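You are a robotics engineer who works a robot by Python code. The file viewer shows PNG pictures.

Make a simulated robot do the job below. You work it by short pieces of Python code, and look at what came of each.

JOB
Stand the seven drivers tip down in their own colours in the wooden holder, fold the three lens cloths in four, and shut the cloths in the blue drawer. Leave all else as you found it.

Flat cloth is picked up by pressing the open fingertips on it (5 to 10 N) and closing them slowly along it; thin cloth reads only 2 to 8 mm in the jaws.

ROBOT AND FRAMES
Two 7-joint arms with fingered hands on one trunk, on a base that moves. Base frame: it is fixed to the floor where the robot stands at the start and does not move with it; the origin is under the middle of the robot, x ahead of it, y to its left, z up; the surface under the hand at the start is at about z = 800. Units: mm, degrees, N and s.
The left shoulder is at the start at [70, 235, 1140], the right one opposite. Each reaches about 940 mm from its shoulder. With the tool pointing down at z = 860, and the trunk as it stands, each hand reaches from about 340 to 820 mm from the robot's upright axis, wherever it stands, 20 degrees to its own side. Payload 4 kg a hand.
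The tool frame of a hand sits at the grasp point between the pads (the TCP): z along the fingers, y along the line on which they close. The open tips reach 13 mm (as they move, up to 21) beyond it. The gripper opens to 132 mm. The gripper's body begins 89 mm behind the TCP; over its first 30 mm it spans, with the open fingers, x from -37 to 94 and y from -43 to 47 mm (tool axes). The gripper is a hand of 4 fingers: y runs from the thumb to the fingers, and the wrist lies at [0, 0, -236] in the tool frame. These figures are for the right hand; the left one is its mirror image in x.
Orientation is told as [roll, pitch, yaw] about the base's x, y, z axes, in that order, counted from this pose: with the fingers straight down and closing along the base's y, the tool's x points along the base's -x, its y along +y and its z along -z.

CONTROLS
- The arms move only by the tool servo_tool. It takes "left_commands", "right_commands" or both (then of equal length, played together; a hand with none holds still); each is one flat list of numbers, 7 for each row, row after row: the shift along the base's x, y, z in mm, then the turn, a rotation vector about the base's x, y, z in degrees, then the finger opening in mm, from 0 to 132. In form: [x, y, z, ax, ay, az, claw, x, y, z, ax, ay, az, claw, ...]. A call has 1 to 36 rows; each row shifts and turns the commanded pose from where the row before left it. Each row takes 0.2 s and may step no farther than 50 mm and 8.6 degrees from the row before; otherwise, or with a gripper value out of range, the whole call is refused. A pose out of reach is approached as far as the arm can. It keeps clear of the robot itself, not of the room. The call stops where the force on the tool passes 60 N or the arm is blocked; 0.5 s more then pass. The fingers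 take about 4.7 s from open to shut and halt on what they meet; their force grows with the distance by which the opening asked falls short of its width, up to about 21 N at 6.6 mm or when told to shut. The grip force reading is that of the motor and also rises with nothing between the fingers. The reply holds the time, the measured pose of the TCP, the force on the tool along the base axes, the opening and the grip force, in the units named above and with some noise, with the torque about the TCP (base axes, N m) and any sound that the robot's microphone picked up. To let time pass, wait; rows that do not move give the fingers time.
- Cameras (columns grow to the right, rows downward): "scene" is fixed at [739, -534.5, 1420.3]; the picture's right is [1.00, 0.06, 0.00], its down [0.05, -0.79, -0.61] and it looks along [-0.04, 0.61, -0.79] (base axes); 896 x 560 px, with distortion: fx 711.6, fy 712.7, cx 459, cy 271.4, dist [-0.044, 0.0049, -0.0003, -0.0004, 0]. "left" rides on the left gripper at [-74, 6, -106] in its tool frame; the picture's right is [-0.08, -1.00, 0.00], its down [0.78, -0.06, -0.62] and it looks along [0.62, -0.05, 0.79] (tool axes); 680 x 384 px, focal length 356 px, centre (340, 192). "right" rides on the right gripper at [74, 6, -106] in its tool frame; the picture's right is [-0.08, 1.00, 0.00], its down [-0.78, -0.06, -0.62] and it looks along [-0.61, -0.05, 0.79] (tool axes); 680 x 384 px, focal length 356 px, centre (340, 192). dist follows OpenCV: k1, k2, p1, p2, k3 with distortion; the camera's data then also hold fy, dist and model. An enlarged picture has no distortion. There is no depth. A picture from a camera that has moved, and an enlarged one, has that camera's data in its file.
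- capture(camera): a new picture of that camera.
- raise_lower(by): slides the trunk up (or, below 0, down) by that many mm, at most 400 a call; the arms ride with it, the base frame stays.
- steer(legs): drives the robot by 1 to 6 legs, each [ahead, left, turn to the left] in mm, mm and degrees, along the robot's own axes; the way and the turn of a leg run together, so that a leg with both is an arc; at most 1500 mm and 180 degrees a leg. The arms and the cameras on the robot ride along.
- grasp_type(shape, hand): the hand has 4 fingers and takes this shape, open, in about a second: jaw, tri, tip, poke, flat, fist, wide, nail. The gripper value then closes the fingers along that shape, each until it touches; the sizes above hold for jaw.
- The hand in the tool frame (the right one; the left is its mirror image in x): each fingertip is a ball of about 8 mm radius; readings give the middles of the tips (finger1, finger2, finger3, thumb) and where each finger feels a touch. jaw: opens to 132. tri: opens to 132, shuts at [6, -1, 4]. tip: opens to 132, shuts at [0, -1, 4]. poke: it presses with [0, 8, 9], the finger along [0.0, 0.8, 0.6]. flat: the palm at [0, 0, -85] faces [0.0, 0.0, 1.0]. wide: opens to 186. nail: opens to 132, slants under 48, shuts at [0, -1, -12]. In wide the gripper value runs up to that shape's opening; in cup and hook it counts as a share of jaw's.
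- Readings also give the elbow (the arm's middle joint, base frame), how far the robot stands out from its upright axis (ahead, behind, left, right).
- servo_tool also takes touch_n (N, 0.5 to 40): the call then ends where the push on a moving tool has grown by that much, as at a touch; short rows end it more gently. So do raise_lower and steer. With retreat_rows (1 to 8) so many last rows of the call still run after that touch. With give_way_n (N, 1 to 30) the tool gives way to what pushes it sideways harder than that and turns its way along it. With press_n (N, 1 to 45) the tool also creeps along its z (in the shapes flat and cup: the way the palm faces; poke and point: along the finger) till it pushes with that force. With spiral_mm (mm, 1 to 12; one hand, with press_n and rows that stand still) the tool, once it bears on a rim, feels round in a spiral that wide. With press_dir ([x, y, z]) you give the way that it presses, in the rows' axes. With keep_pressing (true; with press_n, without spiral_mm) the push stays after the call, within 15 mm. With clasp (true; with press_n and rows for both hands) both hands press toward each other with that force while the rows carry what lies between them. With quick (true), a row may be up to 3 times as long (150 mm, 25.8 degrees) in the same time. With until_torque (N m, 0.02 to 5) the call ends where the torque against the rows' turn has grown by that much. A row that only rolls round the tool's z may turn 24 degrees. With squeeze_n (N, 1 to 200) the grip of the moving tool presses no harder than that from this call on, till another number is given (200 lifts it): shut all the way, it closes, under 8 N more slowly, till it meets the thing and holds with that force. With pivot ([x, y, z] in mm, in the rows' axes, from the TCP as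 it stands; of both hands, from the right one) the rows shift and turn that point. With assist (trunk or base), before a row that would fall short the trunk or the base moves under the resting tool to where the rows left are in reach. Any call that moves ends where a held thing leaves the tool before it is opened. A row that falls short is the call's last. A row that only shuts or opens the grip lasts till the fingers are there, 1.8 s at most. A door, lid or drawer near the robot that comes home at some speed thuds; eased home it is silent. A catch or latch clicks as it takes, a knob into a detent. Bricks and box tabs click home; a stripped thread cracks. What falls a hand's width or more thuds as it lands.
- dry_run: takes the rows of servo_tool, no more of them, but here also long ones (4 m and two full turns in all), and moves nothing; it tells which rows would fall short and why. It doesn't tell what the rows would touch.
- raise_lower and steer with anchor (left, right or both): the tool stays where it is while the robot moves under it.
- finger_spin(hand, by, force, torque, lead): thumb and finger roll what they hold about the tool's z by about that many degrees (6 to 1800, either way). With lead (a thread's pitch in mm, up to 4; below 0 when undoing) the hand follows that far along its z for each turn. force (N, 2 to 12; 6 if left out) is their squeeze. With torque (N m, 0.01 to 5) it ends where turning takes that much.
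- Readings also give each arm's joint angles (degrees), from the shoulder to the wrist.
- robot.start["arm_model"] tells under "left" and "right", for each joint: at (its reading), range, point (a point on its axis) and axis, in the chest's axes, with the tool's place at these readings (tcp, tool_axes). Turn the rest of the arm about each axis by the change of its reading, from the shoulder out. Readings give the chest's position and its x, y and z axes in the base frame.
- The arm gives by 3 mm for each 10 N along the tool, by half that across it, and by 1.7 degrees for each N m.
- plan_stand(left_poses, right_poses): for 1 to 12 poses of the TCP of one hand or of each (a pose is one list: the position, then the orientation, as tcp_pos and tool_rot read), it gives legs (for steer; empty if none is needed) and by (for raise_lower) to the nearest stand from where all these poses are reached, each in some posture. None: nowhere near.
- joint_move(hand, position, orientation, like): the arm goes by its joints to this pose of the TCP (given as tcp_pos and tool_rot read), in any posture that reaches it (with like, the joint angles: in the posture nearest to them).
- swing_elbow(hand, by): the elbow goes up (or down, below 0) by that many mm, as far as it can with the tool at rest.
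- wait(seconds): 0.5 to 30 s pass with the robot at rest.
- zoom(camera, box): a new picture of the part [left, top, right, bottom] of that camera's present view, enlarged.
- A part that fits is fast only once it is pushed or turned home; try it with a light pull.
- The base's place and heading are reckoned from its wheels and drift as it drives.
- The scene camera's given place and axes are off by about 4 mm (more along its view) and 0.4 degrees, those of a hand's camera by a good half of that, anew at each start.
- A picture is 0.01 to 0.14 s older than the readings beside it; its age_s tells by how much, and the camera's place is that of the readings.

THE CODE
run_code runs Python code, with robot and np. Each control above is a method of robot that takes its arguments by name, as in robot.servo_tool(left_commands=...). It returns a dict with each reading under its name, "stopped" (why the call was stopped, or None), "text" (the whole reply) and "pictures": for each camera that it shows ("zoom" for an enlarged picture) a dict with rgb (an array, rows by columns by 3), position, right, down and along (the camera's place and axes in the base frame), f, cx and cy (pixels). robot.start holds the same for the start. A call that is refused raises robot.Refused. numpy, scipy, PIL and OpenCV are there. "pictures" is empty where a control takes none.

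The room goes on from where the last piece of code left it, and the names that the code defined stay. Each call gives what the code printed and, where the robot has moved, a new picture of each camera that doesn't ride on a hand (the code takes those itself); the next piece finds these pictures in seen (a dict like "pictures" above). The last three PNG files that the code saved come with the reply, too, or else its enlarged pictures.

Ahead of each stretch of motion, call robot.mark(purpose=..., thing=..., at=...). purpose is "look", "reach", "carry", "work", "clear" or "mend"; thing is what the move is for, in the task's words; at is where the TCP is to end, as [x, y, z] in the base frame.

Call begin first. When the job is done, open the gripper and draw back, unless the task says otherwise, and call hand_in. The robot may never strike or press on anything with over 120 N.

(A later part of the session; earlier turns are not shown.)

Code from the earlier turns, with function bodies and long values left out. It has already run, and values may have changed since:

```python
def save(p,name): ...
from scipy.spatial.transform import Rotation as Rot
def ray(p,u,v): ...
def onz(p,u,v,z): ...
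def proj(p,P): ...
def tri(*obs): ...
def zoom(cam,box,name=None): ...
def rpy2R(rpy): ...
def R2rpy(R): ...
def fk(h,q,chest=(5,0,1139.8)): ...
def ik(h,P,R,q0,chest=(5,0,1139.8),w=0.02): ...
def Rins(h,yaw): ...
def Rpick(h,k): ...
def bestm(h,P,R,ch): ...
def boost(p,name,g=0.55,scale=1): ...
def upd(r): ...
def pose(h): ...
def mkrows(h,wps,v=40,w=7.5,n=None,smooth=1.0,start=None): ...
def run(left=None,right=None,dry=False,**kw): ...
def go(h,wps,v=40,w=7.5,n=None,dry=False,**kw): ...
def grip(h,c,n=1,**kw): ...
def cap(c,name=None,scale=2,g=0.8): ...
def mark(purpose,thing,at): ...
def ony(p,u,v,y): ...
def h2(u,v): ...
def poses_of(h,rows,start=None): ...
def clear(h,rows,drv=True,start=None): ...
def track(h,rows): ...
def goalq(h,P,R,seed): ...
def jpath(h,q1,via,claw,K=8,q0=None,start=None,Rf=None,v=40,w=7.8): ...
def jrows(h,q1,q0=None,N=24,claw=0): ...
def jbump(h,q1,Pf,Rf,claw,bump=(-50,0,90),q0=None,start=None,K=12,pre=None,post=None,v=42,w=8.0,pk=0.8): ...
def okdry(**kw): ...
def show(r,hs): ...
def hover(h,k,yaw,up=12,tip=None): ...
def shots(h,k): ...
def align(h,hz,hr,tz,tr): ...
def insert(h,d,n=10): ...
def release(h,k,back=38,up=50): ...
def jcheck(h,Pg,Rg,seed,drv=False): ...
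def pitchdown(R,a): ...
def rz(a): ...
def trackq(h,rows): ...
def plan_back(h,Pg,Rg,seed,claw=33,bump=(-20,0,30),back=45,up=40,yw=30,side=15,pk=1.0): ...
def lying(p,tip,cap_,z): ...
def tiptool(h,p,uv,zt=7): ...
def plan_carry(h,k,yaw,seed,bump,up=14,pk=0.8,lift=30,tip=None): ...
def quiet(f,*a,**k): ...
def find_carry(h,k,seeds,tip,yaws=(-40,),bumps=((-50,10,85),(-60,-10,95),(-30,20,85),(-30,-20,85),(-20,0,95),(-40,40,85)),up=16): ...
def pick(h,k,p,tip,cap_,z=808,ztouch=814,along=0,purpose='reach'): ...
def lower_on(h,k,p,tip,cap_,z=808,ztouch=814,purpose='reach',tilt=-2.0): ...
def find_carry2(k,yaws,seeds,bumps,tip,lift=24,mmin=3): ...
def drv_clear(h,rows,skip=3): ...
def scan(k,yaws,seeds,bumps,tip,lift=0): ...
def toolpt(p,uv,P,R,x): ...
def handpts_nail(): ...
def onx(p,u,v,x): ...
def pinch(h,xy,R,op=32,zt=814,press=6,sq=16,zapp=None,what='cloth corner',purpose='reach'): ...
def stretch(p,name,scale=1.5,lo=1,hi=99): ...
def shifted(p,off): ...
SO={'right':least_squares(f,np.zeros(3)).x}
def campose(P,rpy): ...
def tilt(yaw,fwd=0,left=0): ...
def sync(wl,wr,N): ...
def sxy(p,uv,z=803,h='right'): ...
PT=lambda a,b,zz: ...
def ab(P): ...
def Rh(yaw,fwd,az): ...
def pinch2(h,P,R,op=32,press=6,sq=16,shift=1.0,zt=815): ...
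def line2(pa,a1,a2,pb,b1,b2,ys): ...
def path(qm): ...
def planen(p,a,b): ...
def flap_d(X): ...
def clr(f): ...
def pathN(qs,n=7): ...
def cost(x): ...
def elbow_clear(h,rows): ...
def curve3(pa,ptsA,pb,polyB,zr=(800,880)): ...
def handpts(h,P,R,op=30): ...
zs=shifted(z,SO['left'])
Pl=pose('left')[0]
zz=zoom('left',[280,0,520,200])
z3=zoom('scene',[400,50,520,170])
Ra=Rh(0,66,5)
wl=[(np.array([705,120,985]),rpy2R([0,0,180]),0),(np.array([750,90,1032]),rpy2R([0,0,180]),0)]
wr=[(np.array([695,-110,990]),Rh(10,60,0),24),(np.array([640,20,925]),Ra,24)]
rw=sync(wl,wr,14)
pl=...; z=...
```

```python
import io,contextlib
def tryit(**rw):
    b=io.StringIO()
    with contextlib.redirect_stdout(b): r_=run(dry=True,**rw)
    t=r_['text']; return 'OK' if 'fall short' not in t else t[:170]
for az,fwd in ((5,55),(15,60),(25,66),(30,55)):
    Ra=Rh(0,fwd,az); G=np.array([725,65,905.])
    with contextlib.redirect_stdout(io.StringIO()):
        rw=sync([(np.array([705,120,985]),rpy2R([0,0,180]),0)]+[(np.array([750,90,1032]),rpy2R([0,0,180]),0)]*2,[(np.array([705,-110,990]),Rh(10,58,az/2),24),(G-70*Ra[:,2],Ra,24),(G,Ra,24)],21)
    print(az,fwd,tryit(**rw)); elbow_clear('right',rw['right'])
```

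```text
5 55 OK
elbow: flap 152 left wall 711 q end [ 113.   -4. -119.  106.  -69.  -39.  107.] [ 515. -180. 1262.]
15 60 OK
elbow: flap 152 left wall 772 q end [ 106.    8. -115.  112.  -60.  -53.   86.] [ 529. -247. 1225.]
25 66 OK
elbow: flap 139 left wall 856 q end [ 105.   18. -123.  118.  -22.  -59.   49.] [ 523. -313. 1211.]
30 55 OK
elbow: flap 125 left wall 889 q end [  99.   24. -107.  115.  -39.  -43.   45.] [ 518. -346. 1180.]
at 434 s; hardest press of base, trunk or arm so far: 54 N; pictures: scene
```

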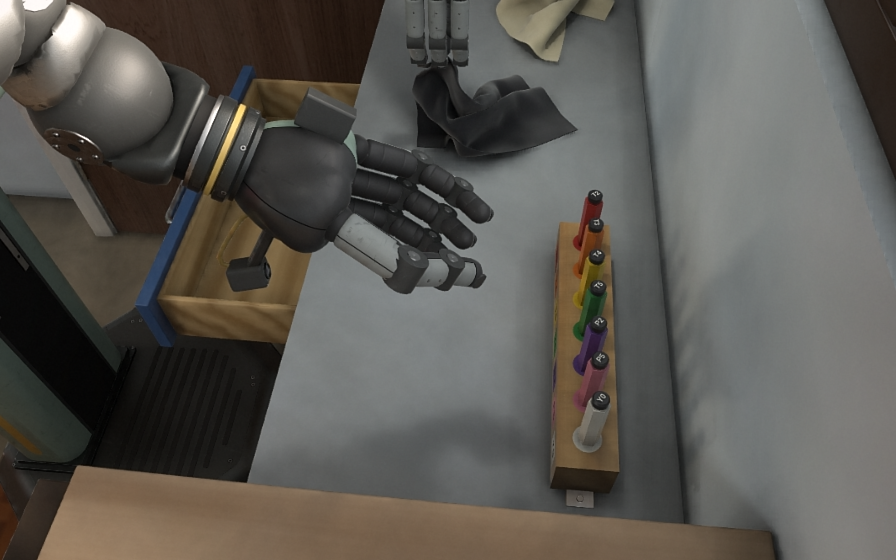

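```python
Ra=Rh(0,62,18); G=np.array([722,62,905.])
rw=sync([(np.array([705,120,985]),rpy2R([0,0,180]),0),(np.array([750,90,1032]),rpy2R([0,0,180]),0)],[(np.array([700,-110,985]),Rh(10,58,8),24),(G-80*Ra[:,2],Ra,24)],14)
if okdry(**rw) and elbow_clear('right',rw['right'])>20:
    r=run(**rw)
    pl=cap('left','l.png',g=0.5); pr=cap('right','r.png',g=0.5); z=zoom('scene',[380,0,660,220]); boost(z,'z1.png',0.45,1.4)
```

```text
left max step 11.8 0.1
right max step 28.5 1.8
every row is in reach
left fingertips at the last pose, as now bent (base frame): [[727.0, 84.0, 1028.0], [750.0, 79.0, 1027.0], [773.0, 82.0, 1028.0], [750.0, 96.0, 1031.0]]
right fingertips at the last pose, as now bent (base frame): [[643.0, 58.0, 919.0], [653.0, 61.0, 940.0], [663.0, 65.0, 960.0], [666.0, 19.0, 941.0]]
elbow: flap 152 left wall 798 q end [ 109.    9. -109.  129.  -81.  -56.  107.] [ 525. -255. 1241.]
t 437.9 stopped: None
  left [750.5, 89.9, 1031.7] [-0.2, -0.1, -179.9] F [0.3, 0.2, -0.2] op 5.5 g 8.0 q [130, 2, -132, 65, -74, 52, 55] el [476, 229, 1344]
  right [655.6, 39.8, 942.7] [-0.3, -61.7, 18.3] F [-0.3, -1.2, 0.3] op 24.7 g 0.0 q [119, 3, -118, 130, -72, -52, 112] el [503, -223, 1296]
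at 439 s; hardest press of base, trunk or arm so far: 54 N; pictures: scene, l.png, r.png, z1.png
```

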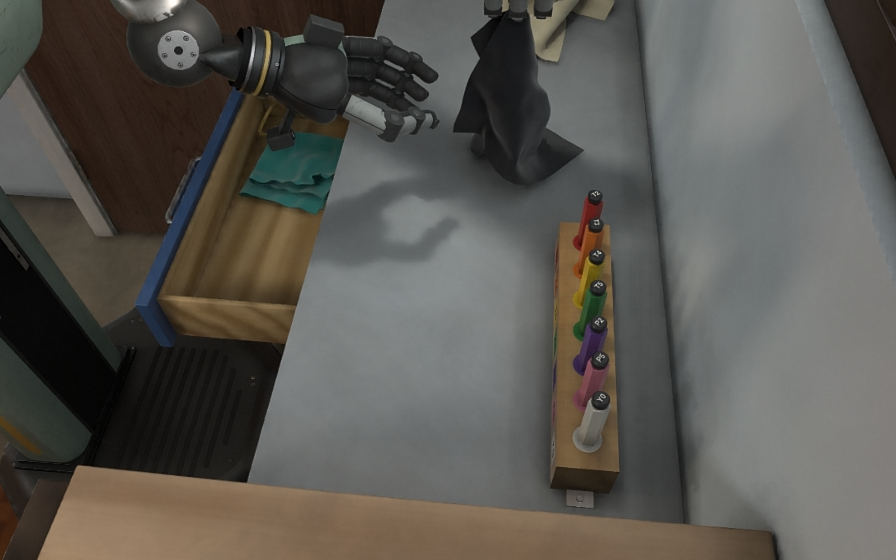

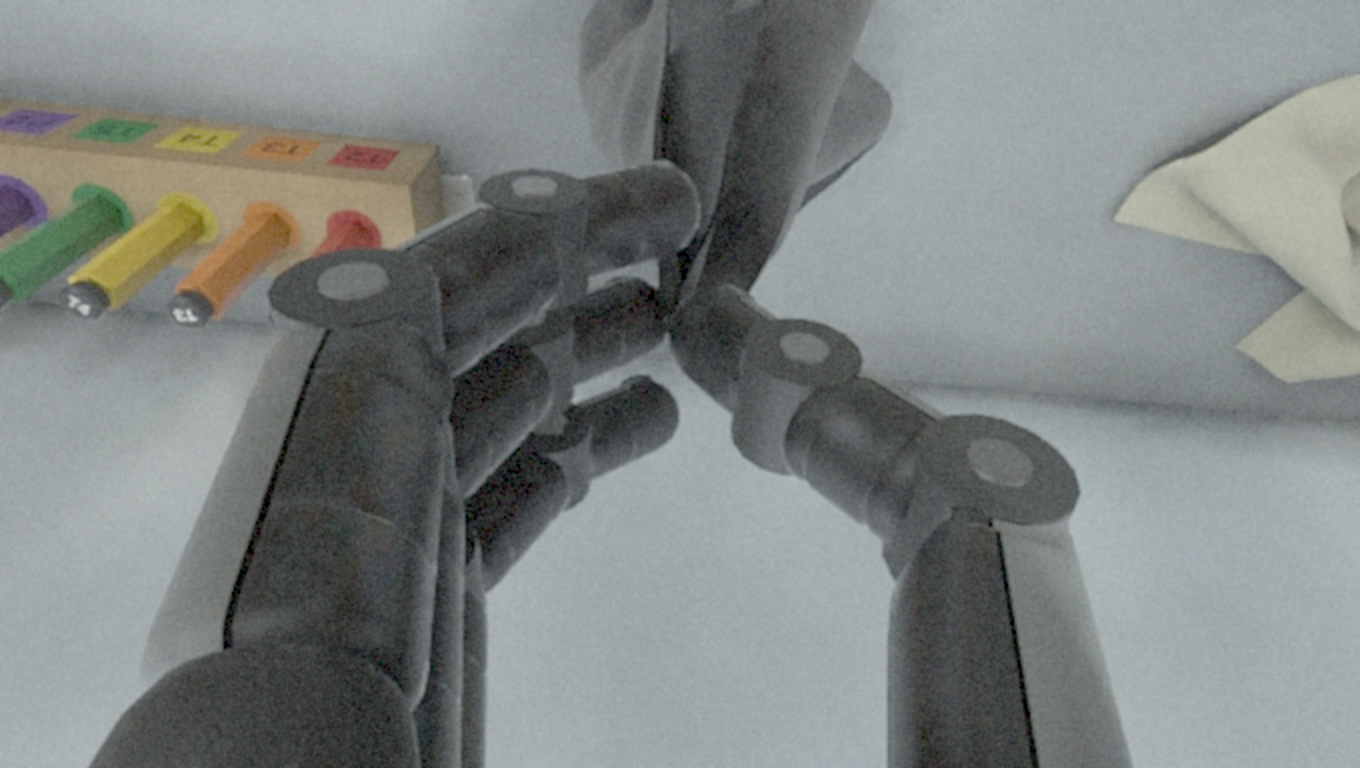

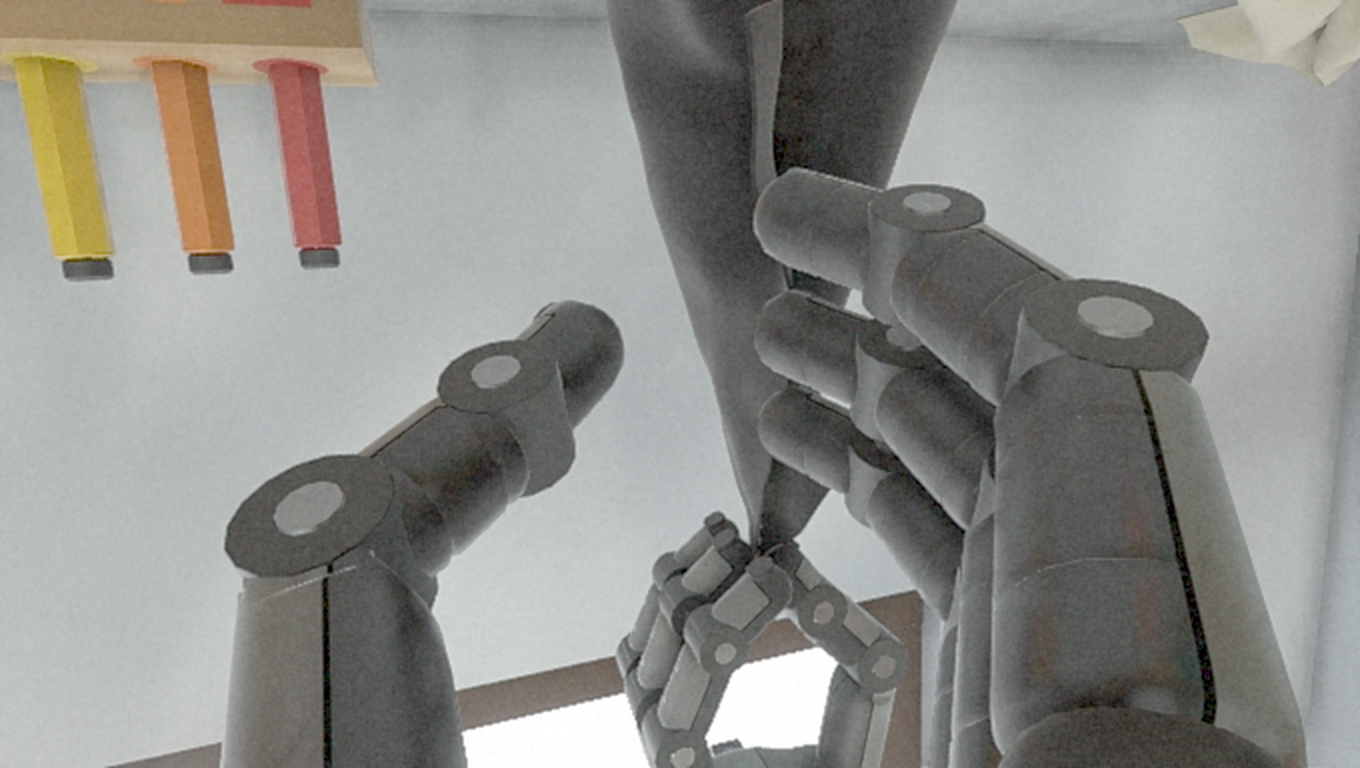

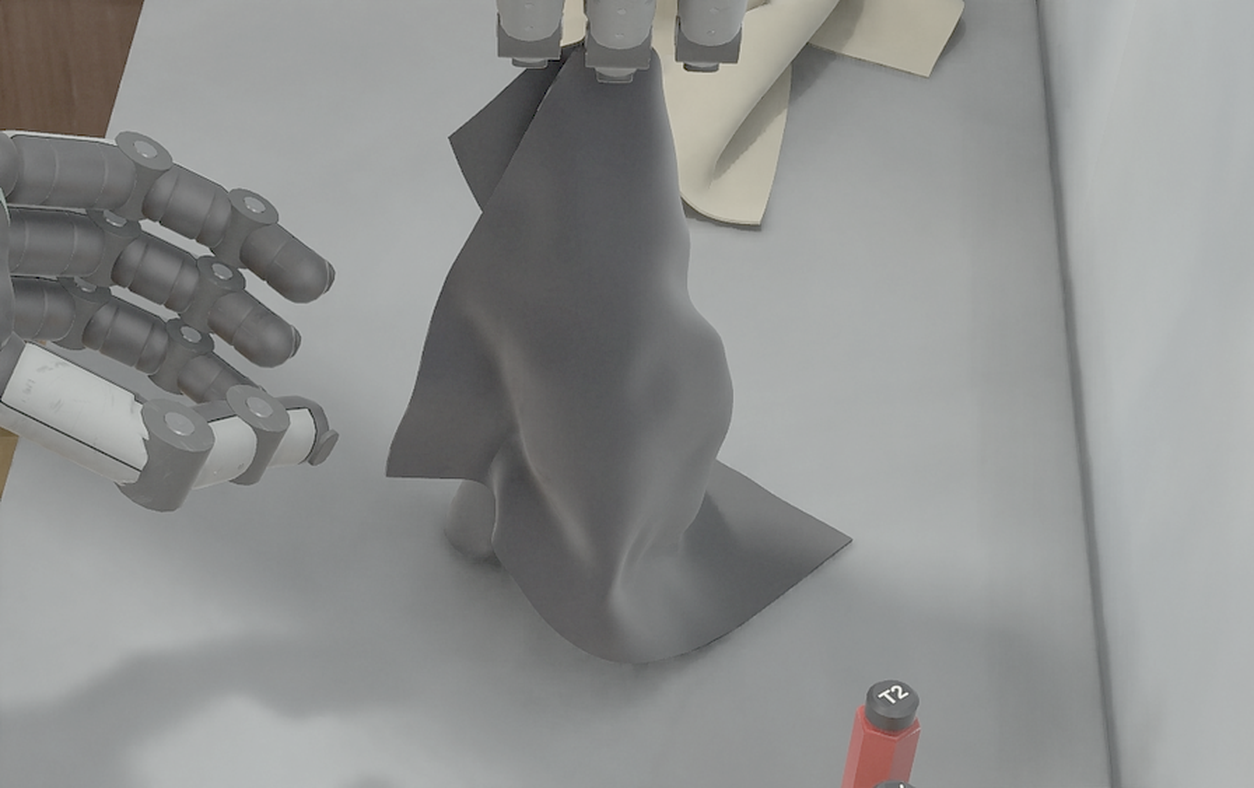

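```python
zs=shifted(z,SO['right'])
polyB=[h2(*q) for q in ((783,-40),(781,0),(779,60),(775,130),(775,170),(785,270),(790,385),(770,480))]
E=curve3(zs,[(a/1.4,b/1.4) for a,b in ((387,476),(400,430),(420,360),(447,280),(500,180))],pr,polyB,zr=(820,1030))
print([np.round(2*np.array(proj(pr,e))) for e in E])
Eb=curve3(zs,[(a/1.4,b/1.4) for a,b in ((440,478),(485,481))],pr,[h2(*q) for q in ((781,0),(765,6),(748,15))],zr=(820,1000))
print([np.round(2*np.array(proj(pr,e))) for e in Eb])
```

```text
[276. 340.] 0.1 [684.7  76.1 879. ]
[286. 307.] 0.3 [688.9  76.  898. ]
[300. 257.] 0.7 [694.9  78.6 923.5]
[319. 200.] 0.4 [702.6  82.9 950. ]
[357. 129.] 0.6 [717.3  84.  984.5]
[array([780.,  25.]), array([776., 120.]), array([780., 236.]), array([788., 340.]), array([775., 454.])]
[314. 341.] 6.5 [701.1  86.5 870. ]
[346. 344.] 4.4 [715.5  92.2 864.5]
[array([790.,   8.]), array([786.,   6.])]
at 439 s; hardest press of base, trunk or arm so far: 54 N; pictures: none, as the robot has not moved
```

```python
Ra=Rh(0,68,15); G=np.array([697,78,894.])
mark('reach','grey cloth corner',list(G))
rows=mkrows('right',[(G-34*Ra[:,2],Ra,26),(G,Ra,26)],v=14)
if okdry(right=rows) and elbow_clear('right',rows)>20:
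    r=run(right=rows)
    pr=cap('right','r.png',g=0.5); z=zoom('scene',[400,40,560,190]); boost(z,'z1.png',0.45,1.3)
```

```text
every row is in reach
right fingertips at the last pose, as now bent (base frame): [[687.0, 97.0, 871.0], [696.0, 99.0, 892.0], [704.0, 101.0, 913.0], [706.0, 58.0, 892.0]]
elbow: flap 229 left wall 686 q end [ 112.   -9. -127.  114.  -70.  -60.  117.] [ 514. -150. 1249.]
t 441.4 stopped: None
  right [697.0, 78.4, 893.5] [0.7, -68.2, 14.4] F [-0.4, -1.5, 0.3] op 26.3 g 0.0 q [113, -11, -128, 115, -70, -60, 120] el [508, -140, 1255]
at 442 s; hardest press of base, trunk or arm so far: 54 N; pictures: scene, r.png, z1.png
```

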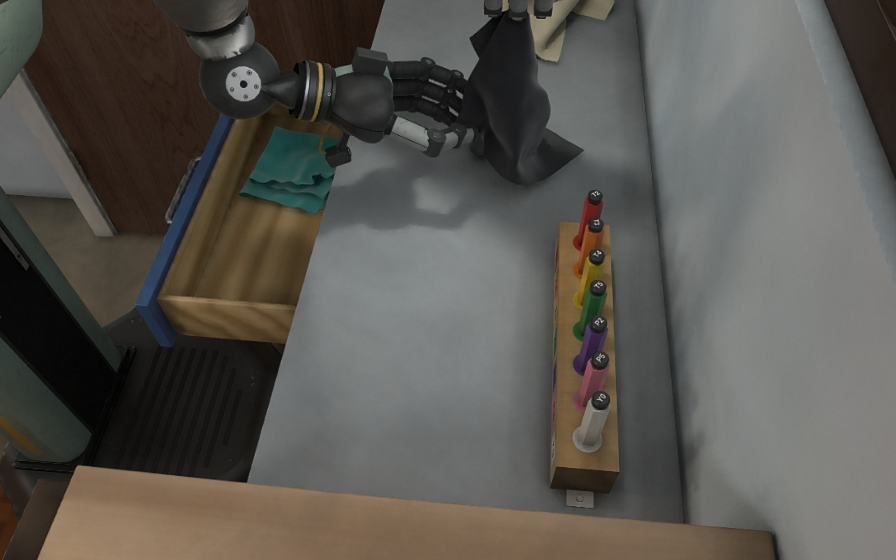

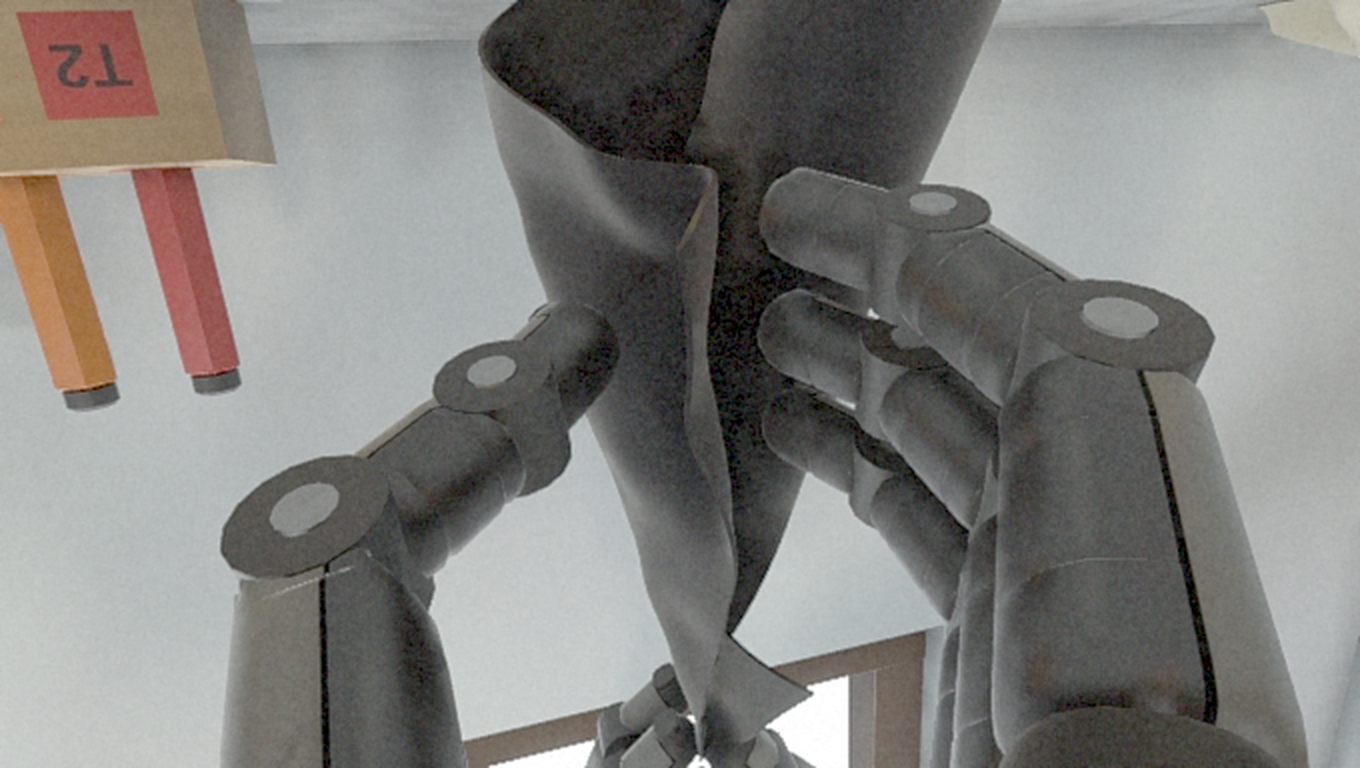

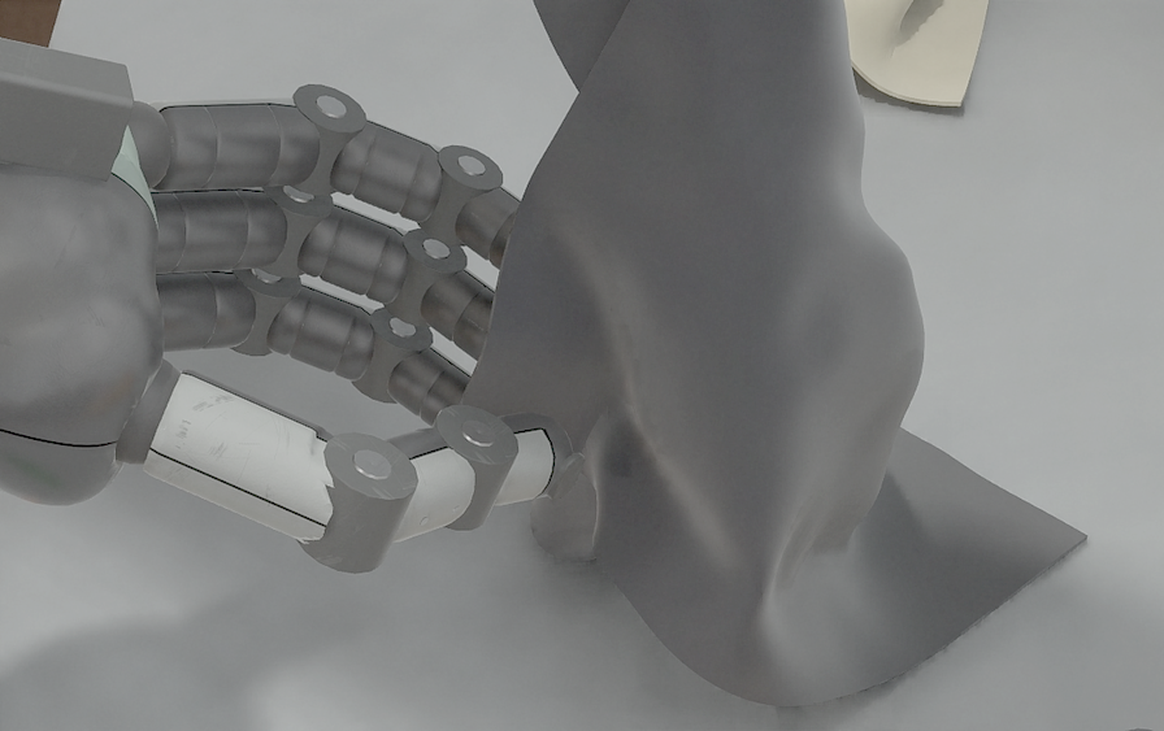

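```python
r=run(right=[[0,0,0,0,0,0,c] for c in (16,8,0,0)],squeeze_n=12); print(r['right_fingertips'])
pr=cap('right','r0.png',g=0.5)
Pl=pose('left')[0];Pr=pose('right')[0]
mark('work','grey cloth',[668,0,1010])
wl=[(np.array([735,135,1030]),tilt(185,0,-8),0),(np.array([700,158,1010]),tilt(195,0,-18),0)]
wr=[(np.array([682,35,945]),Rh(35,55,8),0),(np.array([668,0,1010]),Rh(75,35,0),0)]
rw=sync(wl,wr,16)
print([np.linalg.norm(a[0]-b[0]).round() for a,b in zip(poses_of('left',rw['left']),poses_of('right',rw['right']))], np.linalg.norm(Pl-Pr))
okdry(**rw); elbow_clear('right',rw['right'])
```

```text
t 444.5 stopped: None
  right [696.7, 78.5, 893.7] [0.6, -68.2, 14.5] F [0.0, -1.3, 1.2] op 0.0 g 12.4 q [114, -11, -128, 115, -70, -60, 120] el [508, -140, 1255]
   ['left_mean force: [-0.05, 0.16, -0.16]', 'right_mean force: [-0.3, -1.32, 0.42]']
[[22.9, -5.6, 3.4], [-0.1, 13.4, 7.9], [-23.0, -1.9, 4.6], [-0.1, -3.6, 4.3]]
left max step 7.5 2.0
right max step 10.9 5.6
[np.float64(147.0), np.float64(144.0), np.float64(142.0), np.float64(140.0), np.float64(139.0), np.float64(140.0), np.float64(140.0), np.float64(142.0), np.float64(143.0), np.float64(145.0), np.float64(147.0), np.float64(149.0), np.float64(152.0), np.float64(156.0), np.float64(159.0), np.float64(161.0)] 148.17789983664895
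every row is in reach
left fingertips at the last pose, as now bent (base frame): [[679.0, 145.0, 1011.0], [702.0, 147.0, 1009.0], [724.0, 156.0, 1007.0], [698.0, 163.0, 1008.0]]
right fingertips at the last pose, as now bent (base frame): [[669.0, -24.0, 1008.0], [662.0, 3.0, 996.0], [676.0, 21.0, 1011.0], [673.0, -1.0, 1009.0]]
elbow: flap 243 left wall 685 q end [ 141.    6. -120.  116.  -58.    3.   31.] [ 422. -240. 1401.]
at 445 s; hardest press of base, trunk or arm so far: 54 N; pictures: scene, r0.png
```

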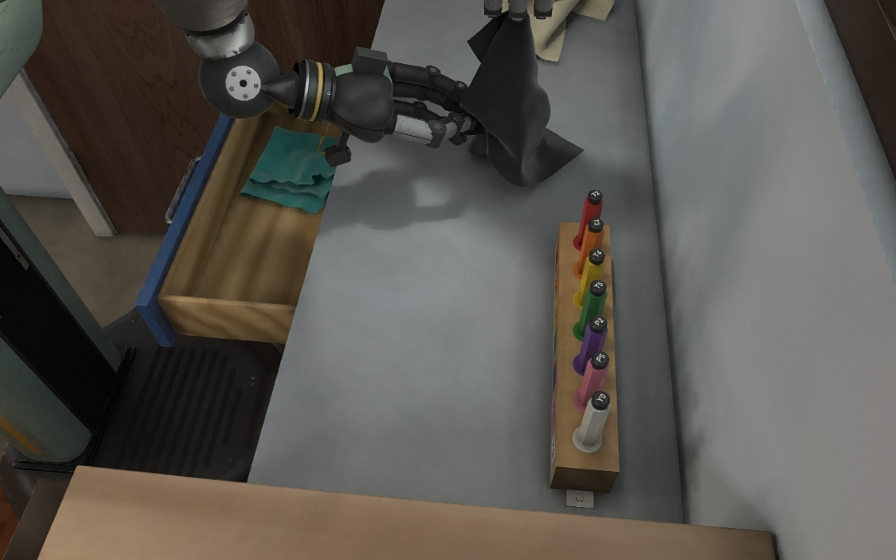

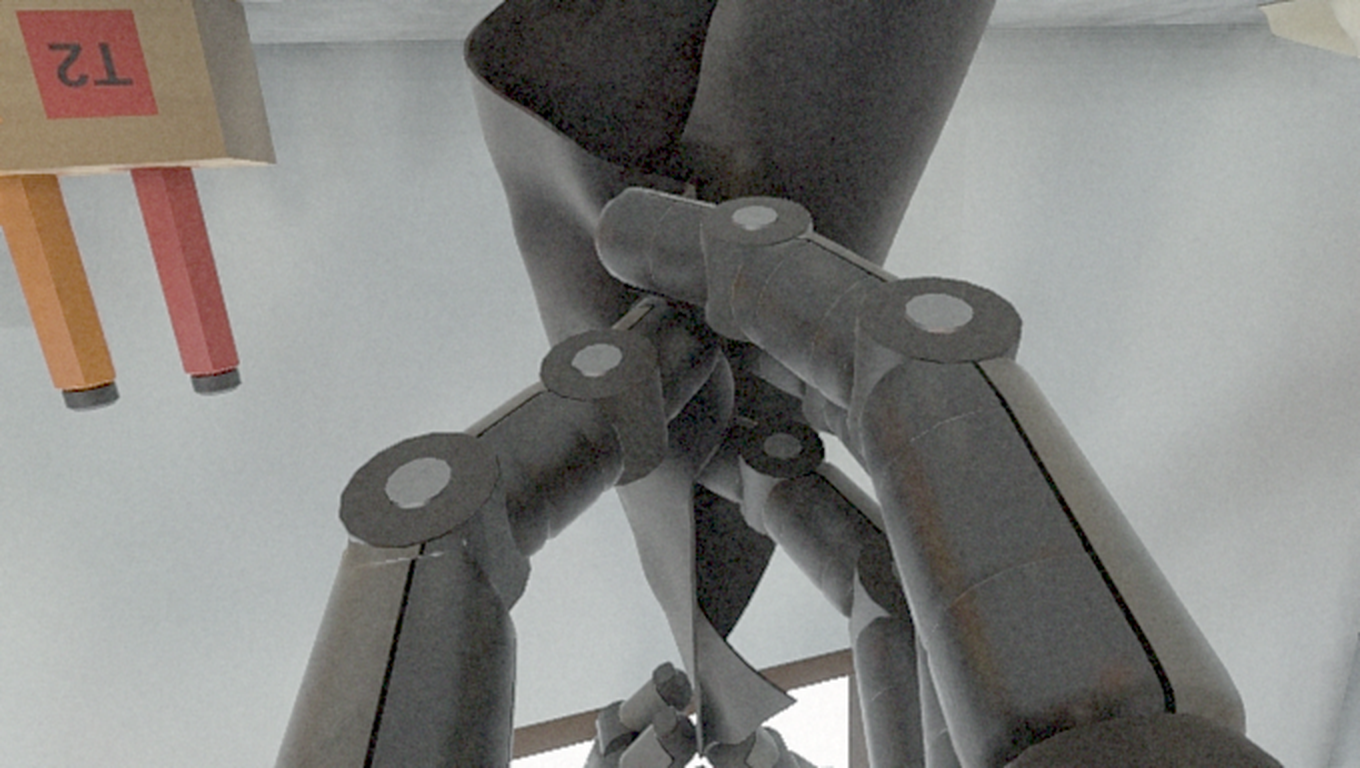

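```python
wl=[(np.array([735,130,1025]),tilt(185,0,-10),0),(np.array([700,145,1005]),tilt(195,0,-22),0)]
wr=[(np.array([682,38,945]),Rh(35,55,8),0),(np.array([668,5,1005]),Rh(75,35,0),0)]
rw=sync(wl,wr,16)
print([int(np.linalg.norm(a[0]-b[0])) for a,b in zip(poses_of('left',rw['left']),poses_of('right',rw['right']))])
if okdry(**rw):
    r=run(**rw,squeeze_n=8); print(r['right_fingertips'])
    pl=cap('left','l.png',g=0.5); pr=cap('right','r.png',g=0.5); z=zoom('scene',[360,0,640,220]); boost(z,'z1.png',0.45,1.4)
```

```text
left max step 7.0 2.2
right max step 10.0 5.6
[146, 143, 140, 137, 135, 134, 133, 132, 132, 133, 134, 135, 137, 140, 142, 143]
every row is in reach
left fingertips at the last pose, as now bent (base frame): [[679.0, 132.0, 1006.0], [702.0, 133.0, 1005.0], [724.0, 143.0, 1002.0], [698.0, 150.0, 1002.0]]
right fingertips at the last pose, as now bent (base frame): [[669.0, -19.0, 1003.0], [662.0, 8.0, 991.0], [676.0, 26.0, 1006.0], [673.0, 4.0, 1004.0]]
t 452.2 stopped: stopped in row 16 (left hand): the held thing left the tool; the commanded pose is now the measured one
  left [699.3, 145.9, 1004.9] [21.6, -5.7, -166.5] F [0.1, 0.3, 0.0] op 2.3 g 0.1 q [124, 37, -114, 92, -65, 39, 77] el [446, 428, 1292]
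  right [666.8, 5.1, 1005.4] [-34.4, -8.5, 77.9] F [-0.2, -0.5, 0.1] op 0.0 g 8.1 q [138, 7, -116, 116, -63, 1, 31] el [435, -246, 1387]
[[22.6, -4.1, 3.8], [0.2, 14.5, 7.6], [-23.0, -1.9, 4.6], [0.5, -1.8, 3.4]]
at 454 s; hardest press of base, trunk or arm so far: 54 N; pictures: scene, l.png, r.png, z1.png
```

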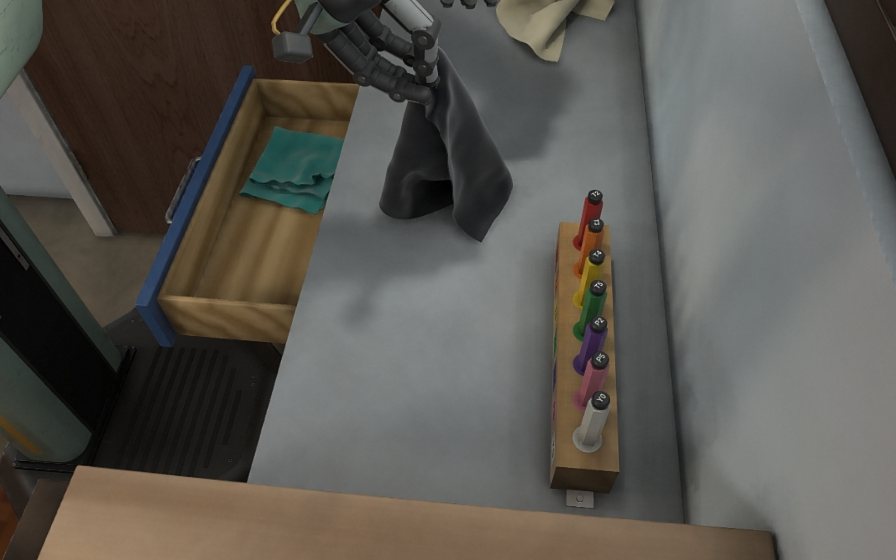

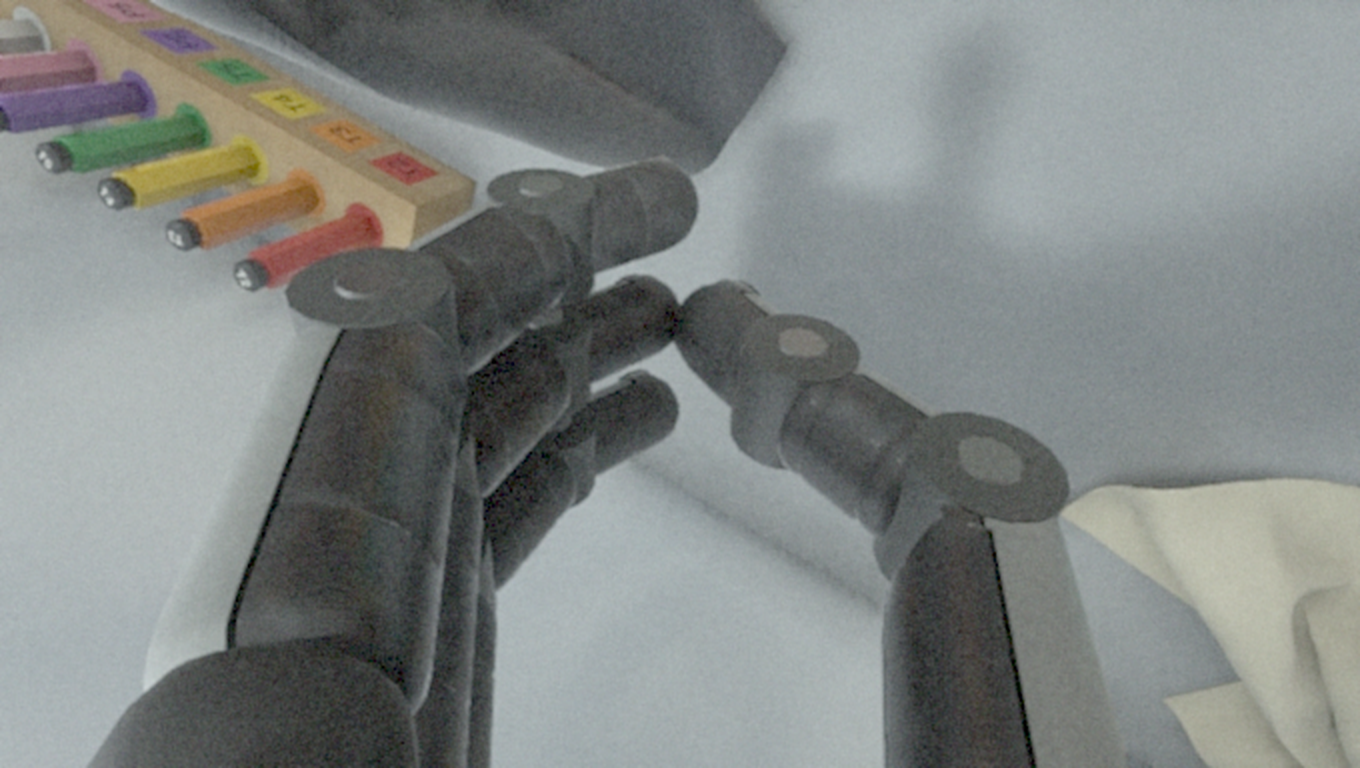

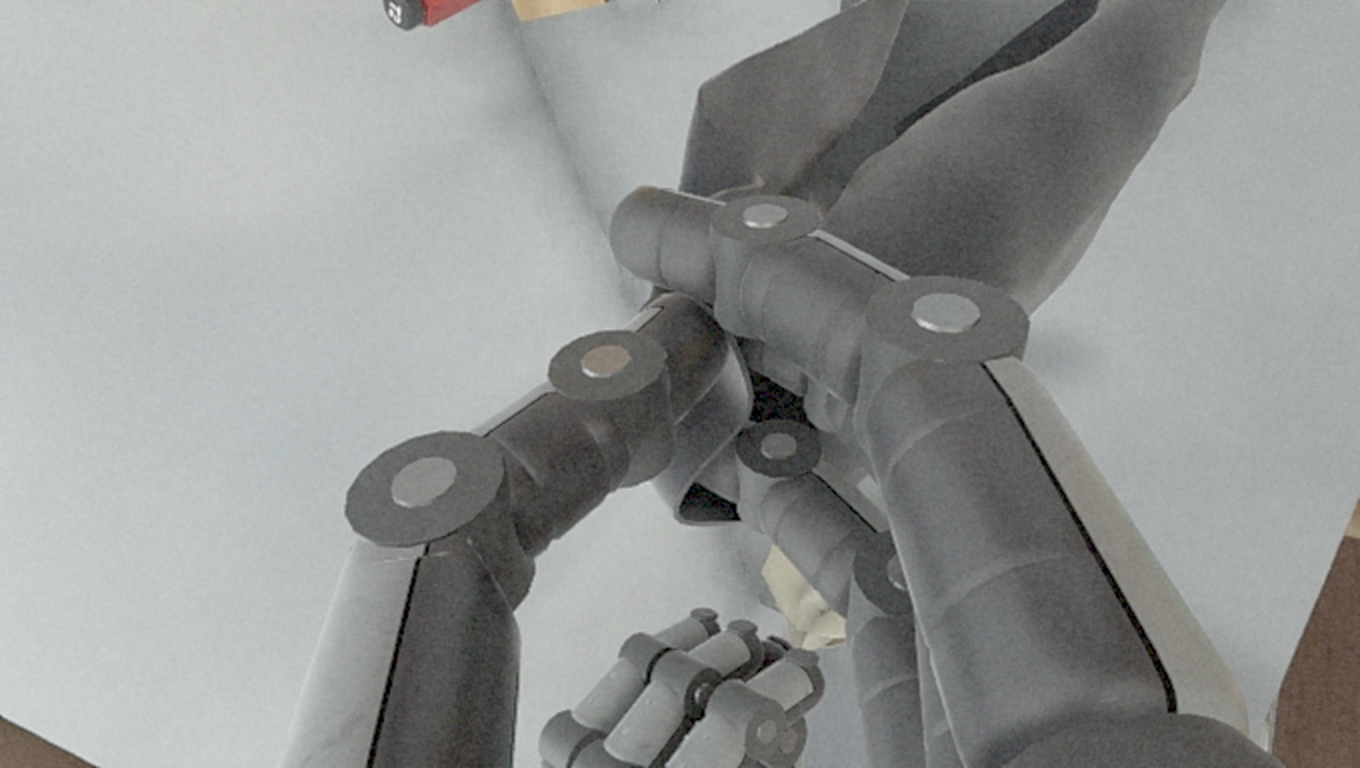

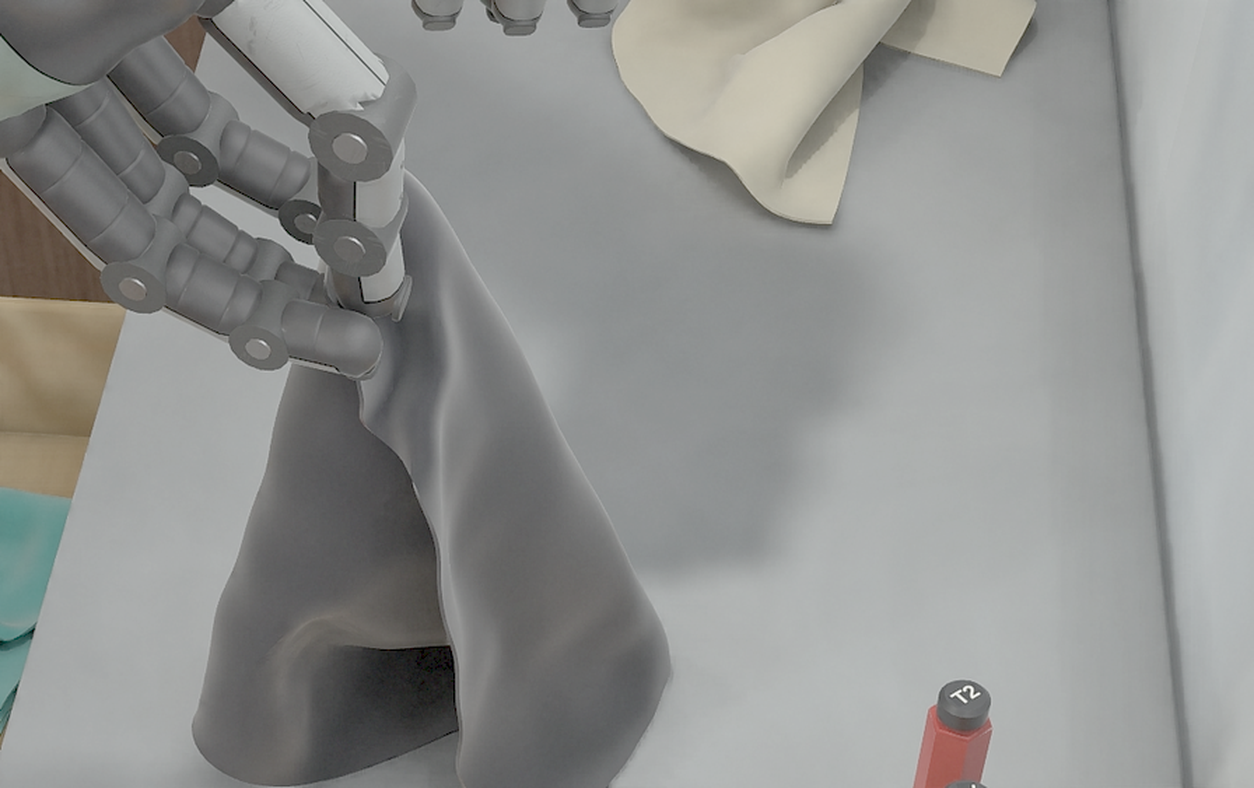

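```python
mark('reach','grey cloth corner',[670,90,900])
Rb=tilt(90,0,-55)
wl=[(np.array([695,185,985]),tilt(150,0,-38),14),(np.array([675,190,930]),Rb,26)]
wr=[(np.array([672,5,1075]),Rh(82,35,0),0),(np.array([675,0,1140]),Rh(90,35,0),0)]
rw=sync(wl,wr,17)
if okdry(**rw) and elbow_clear('left',rw['left'])>20:
    r=run(**rw)
    pl=cap('left','l.png',g=0.5); pr=cap('right','r.png',g=0.5); z=zoom('scene',[330,0,610,260]); boost(z,'z1.png',0.45,1.4)
```

```text
left max step 9.5 8.2
right max step 9.4 1.1
every row is in reach
left fingertips at the last pose, as now bent (base frame): [[671.0, 198.0, 909.0], [667.0, 184.0, 927.0], [671.0, 172.0, 946.0], [681.0, 186.0, 929.0]]
right fingertips at the last pose, as now bent (base frame): [[681.0, -24.0, 1139.0], [668.0, -1.0, 1125.0], [679.0, 22.0, 1138.0], [679.0, -1.0, 1139.0]]
elbow: flap 709 left wall 15 q end [ 114.   59. -129.   98.  -24.   49.  -28.] [ 382.  528. 1204.]
at 455 s; hardest press of base, trunk or arm so far: 54 N; pictures: scene
```

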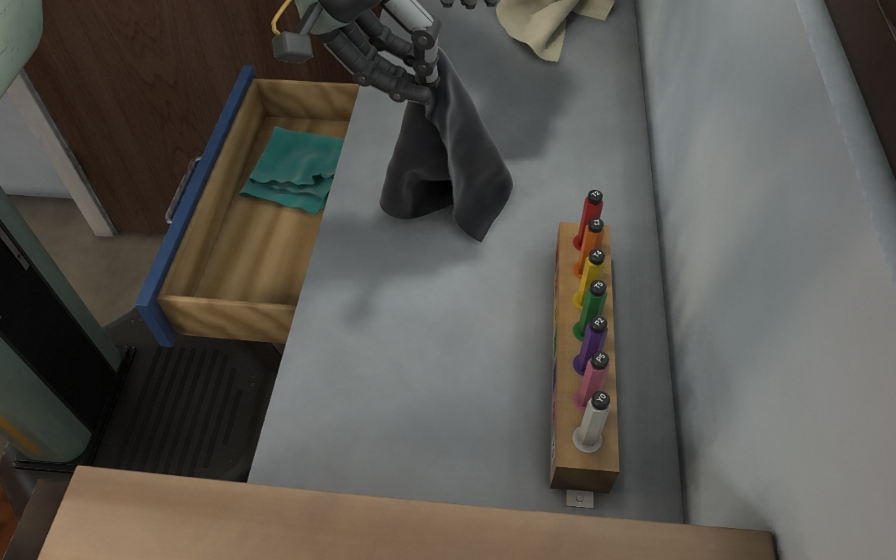

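```python
Rb=Rot.from_euler('z',12,degrees=True).as_matrix()@tilt(90,0,-52)
wl=[(np.array([690,160,985]),tilt(155,0,-36),14),(np.array([660,135,935]),Rb,26)]
wr=[(np.array([676,-15,1075]),Rh(82,35,0),0),(np.array([682,-50,1140]),Rh(90,35,0),0)]
rw=sync(wl,wr,17)
if okdry(**rw) and elbow_clear('left',rw['left'])>35:
    r=run(**rw)
    pl=cap('left','l.png',g=0.5); pr=cap('right','r.png',g=0.5); z=zoom('scene',[330,0,610,280]); boost(z,'z1.png',0.45,1.4)
```

```text
left max step 10.6 7.7
right max step 9.9 1.1
every row is in reach
left fingertips at the last pose, as now bent (base frame): [[654.0, 143.0, 914.0], [653.0, 128.0, 932.0], [660.0, 115.0, 951.0], [666.0, 133.0, 934.0]]
right fingertips at the last pose, as now bent (base frame): [[688.0, -74.0, 1139.0], [675.0, -51.0, 1125.0], [686.0, -28.0, 1138.0], [685.0, -51.0, 1139.0]]
elbow: flap 708 left wall 7 q end [ 115.   62. -124.  113.  -24.   27.  -14.] [ 370.  536. 1202.]
at 456 s; hardest press of base, trunk or arm so far: 54 N; pictures: scene
```

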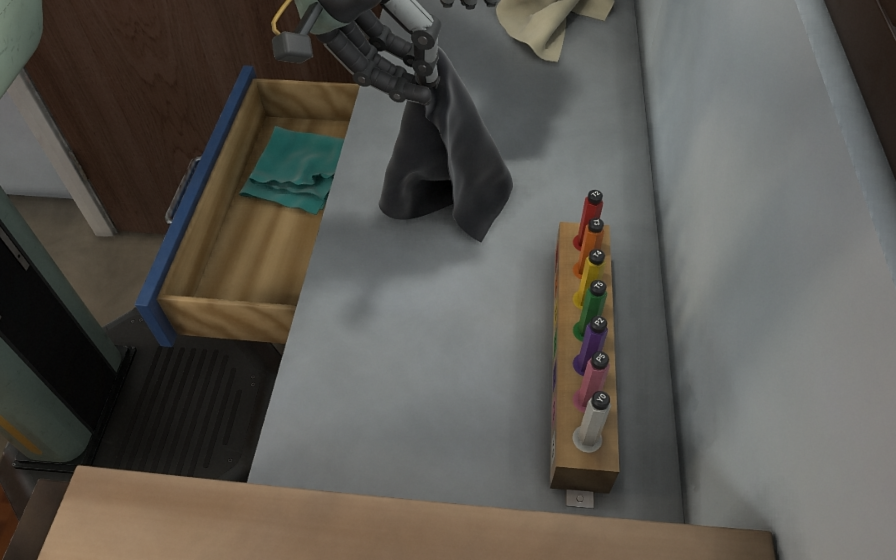

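```python
for xr,xl,ln,az in ((730,725,-42,0),(730,735,-48,-8)):
    Rb=Rot.from_euler('z',az,degrees=True).as_matrix()@tilt(90,0,ln)
    wl=[(np.array([715,155,985]),tilt(150,0,-32),14),(np.array([xl,140,935]),Rb,26)]
    wr=[(np.array([700,-10,1075]),Rh(82,35,0),0),(np.array([xr,-35,1140]),Rh(90,35,0),0)]
    rw=sync(wl,wr,17)
    if okdry(**rw) and elbow_clear('left',rw['left'])>35:
        r=run(**rw)
        pl=cap('left','l.png',g=0.5); pr=cap('right','r.png',g=0.5); z=zoom('scene',[380,0,660,280]); boost(z,'z1.png',0.45,1.4); break
```

```text
left max step 8.6 8.0
right max step 10.5 1.1
every row is in reach
left fingertips at the last pose, as now bent (base frame): [[720.0, 152.0, 916.0], [716.0, 135.0, 931.0], [720.0, 118.0, 947.0], [730.0, 137.0, 933.0]]
right fingertips at the last pose, as now bent (base frame): [[736.0, -59.0, 1139.0], [723.0, -36.0, 1125.0], [734.0, -13.0, 1138.0], [733.0, -36.0, 1139.0]]
elbow: flap 707 left wall 81 q end [ 118.   42. -130.   91.  -28.   45.  -22.] [ 443.  459. 1249.]
t 460.5 stopped: None
  left [724.1, 138.6, 935.2] [-0.4, 42.1, 89.7] F [0.0, 0.3, 0.0] op 24.7 g 0.0 q [116, 45, -126, 92, -32, 43, -24] el [441, 466, 1240]
  right [730.5, -36.1, 1140.4] [-35.0, -0.1, 89.8] F [-0.3, -0.3, 0.1] op 0.0 g 8.1 q [147, 13, -118, 99, -64, 18, -5] el [392, -279, 1420]
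at 461 s; hardest press of base, trunk or arm so far: 54 N; pictures: scene, l.png, r.png, z1.png
```

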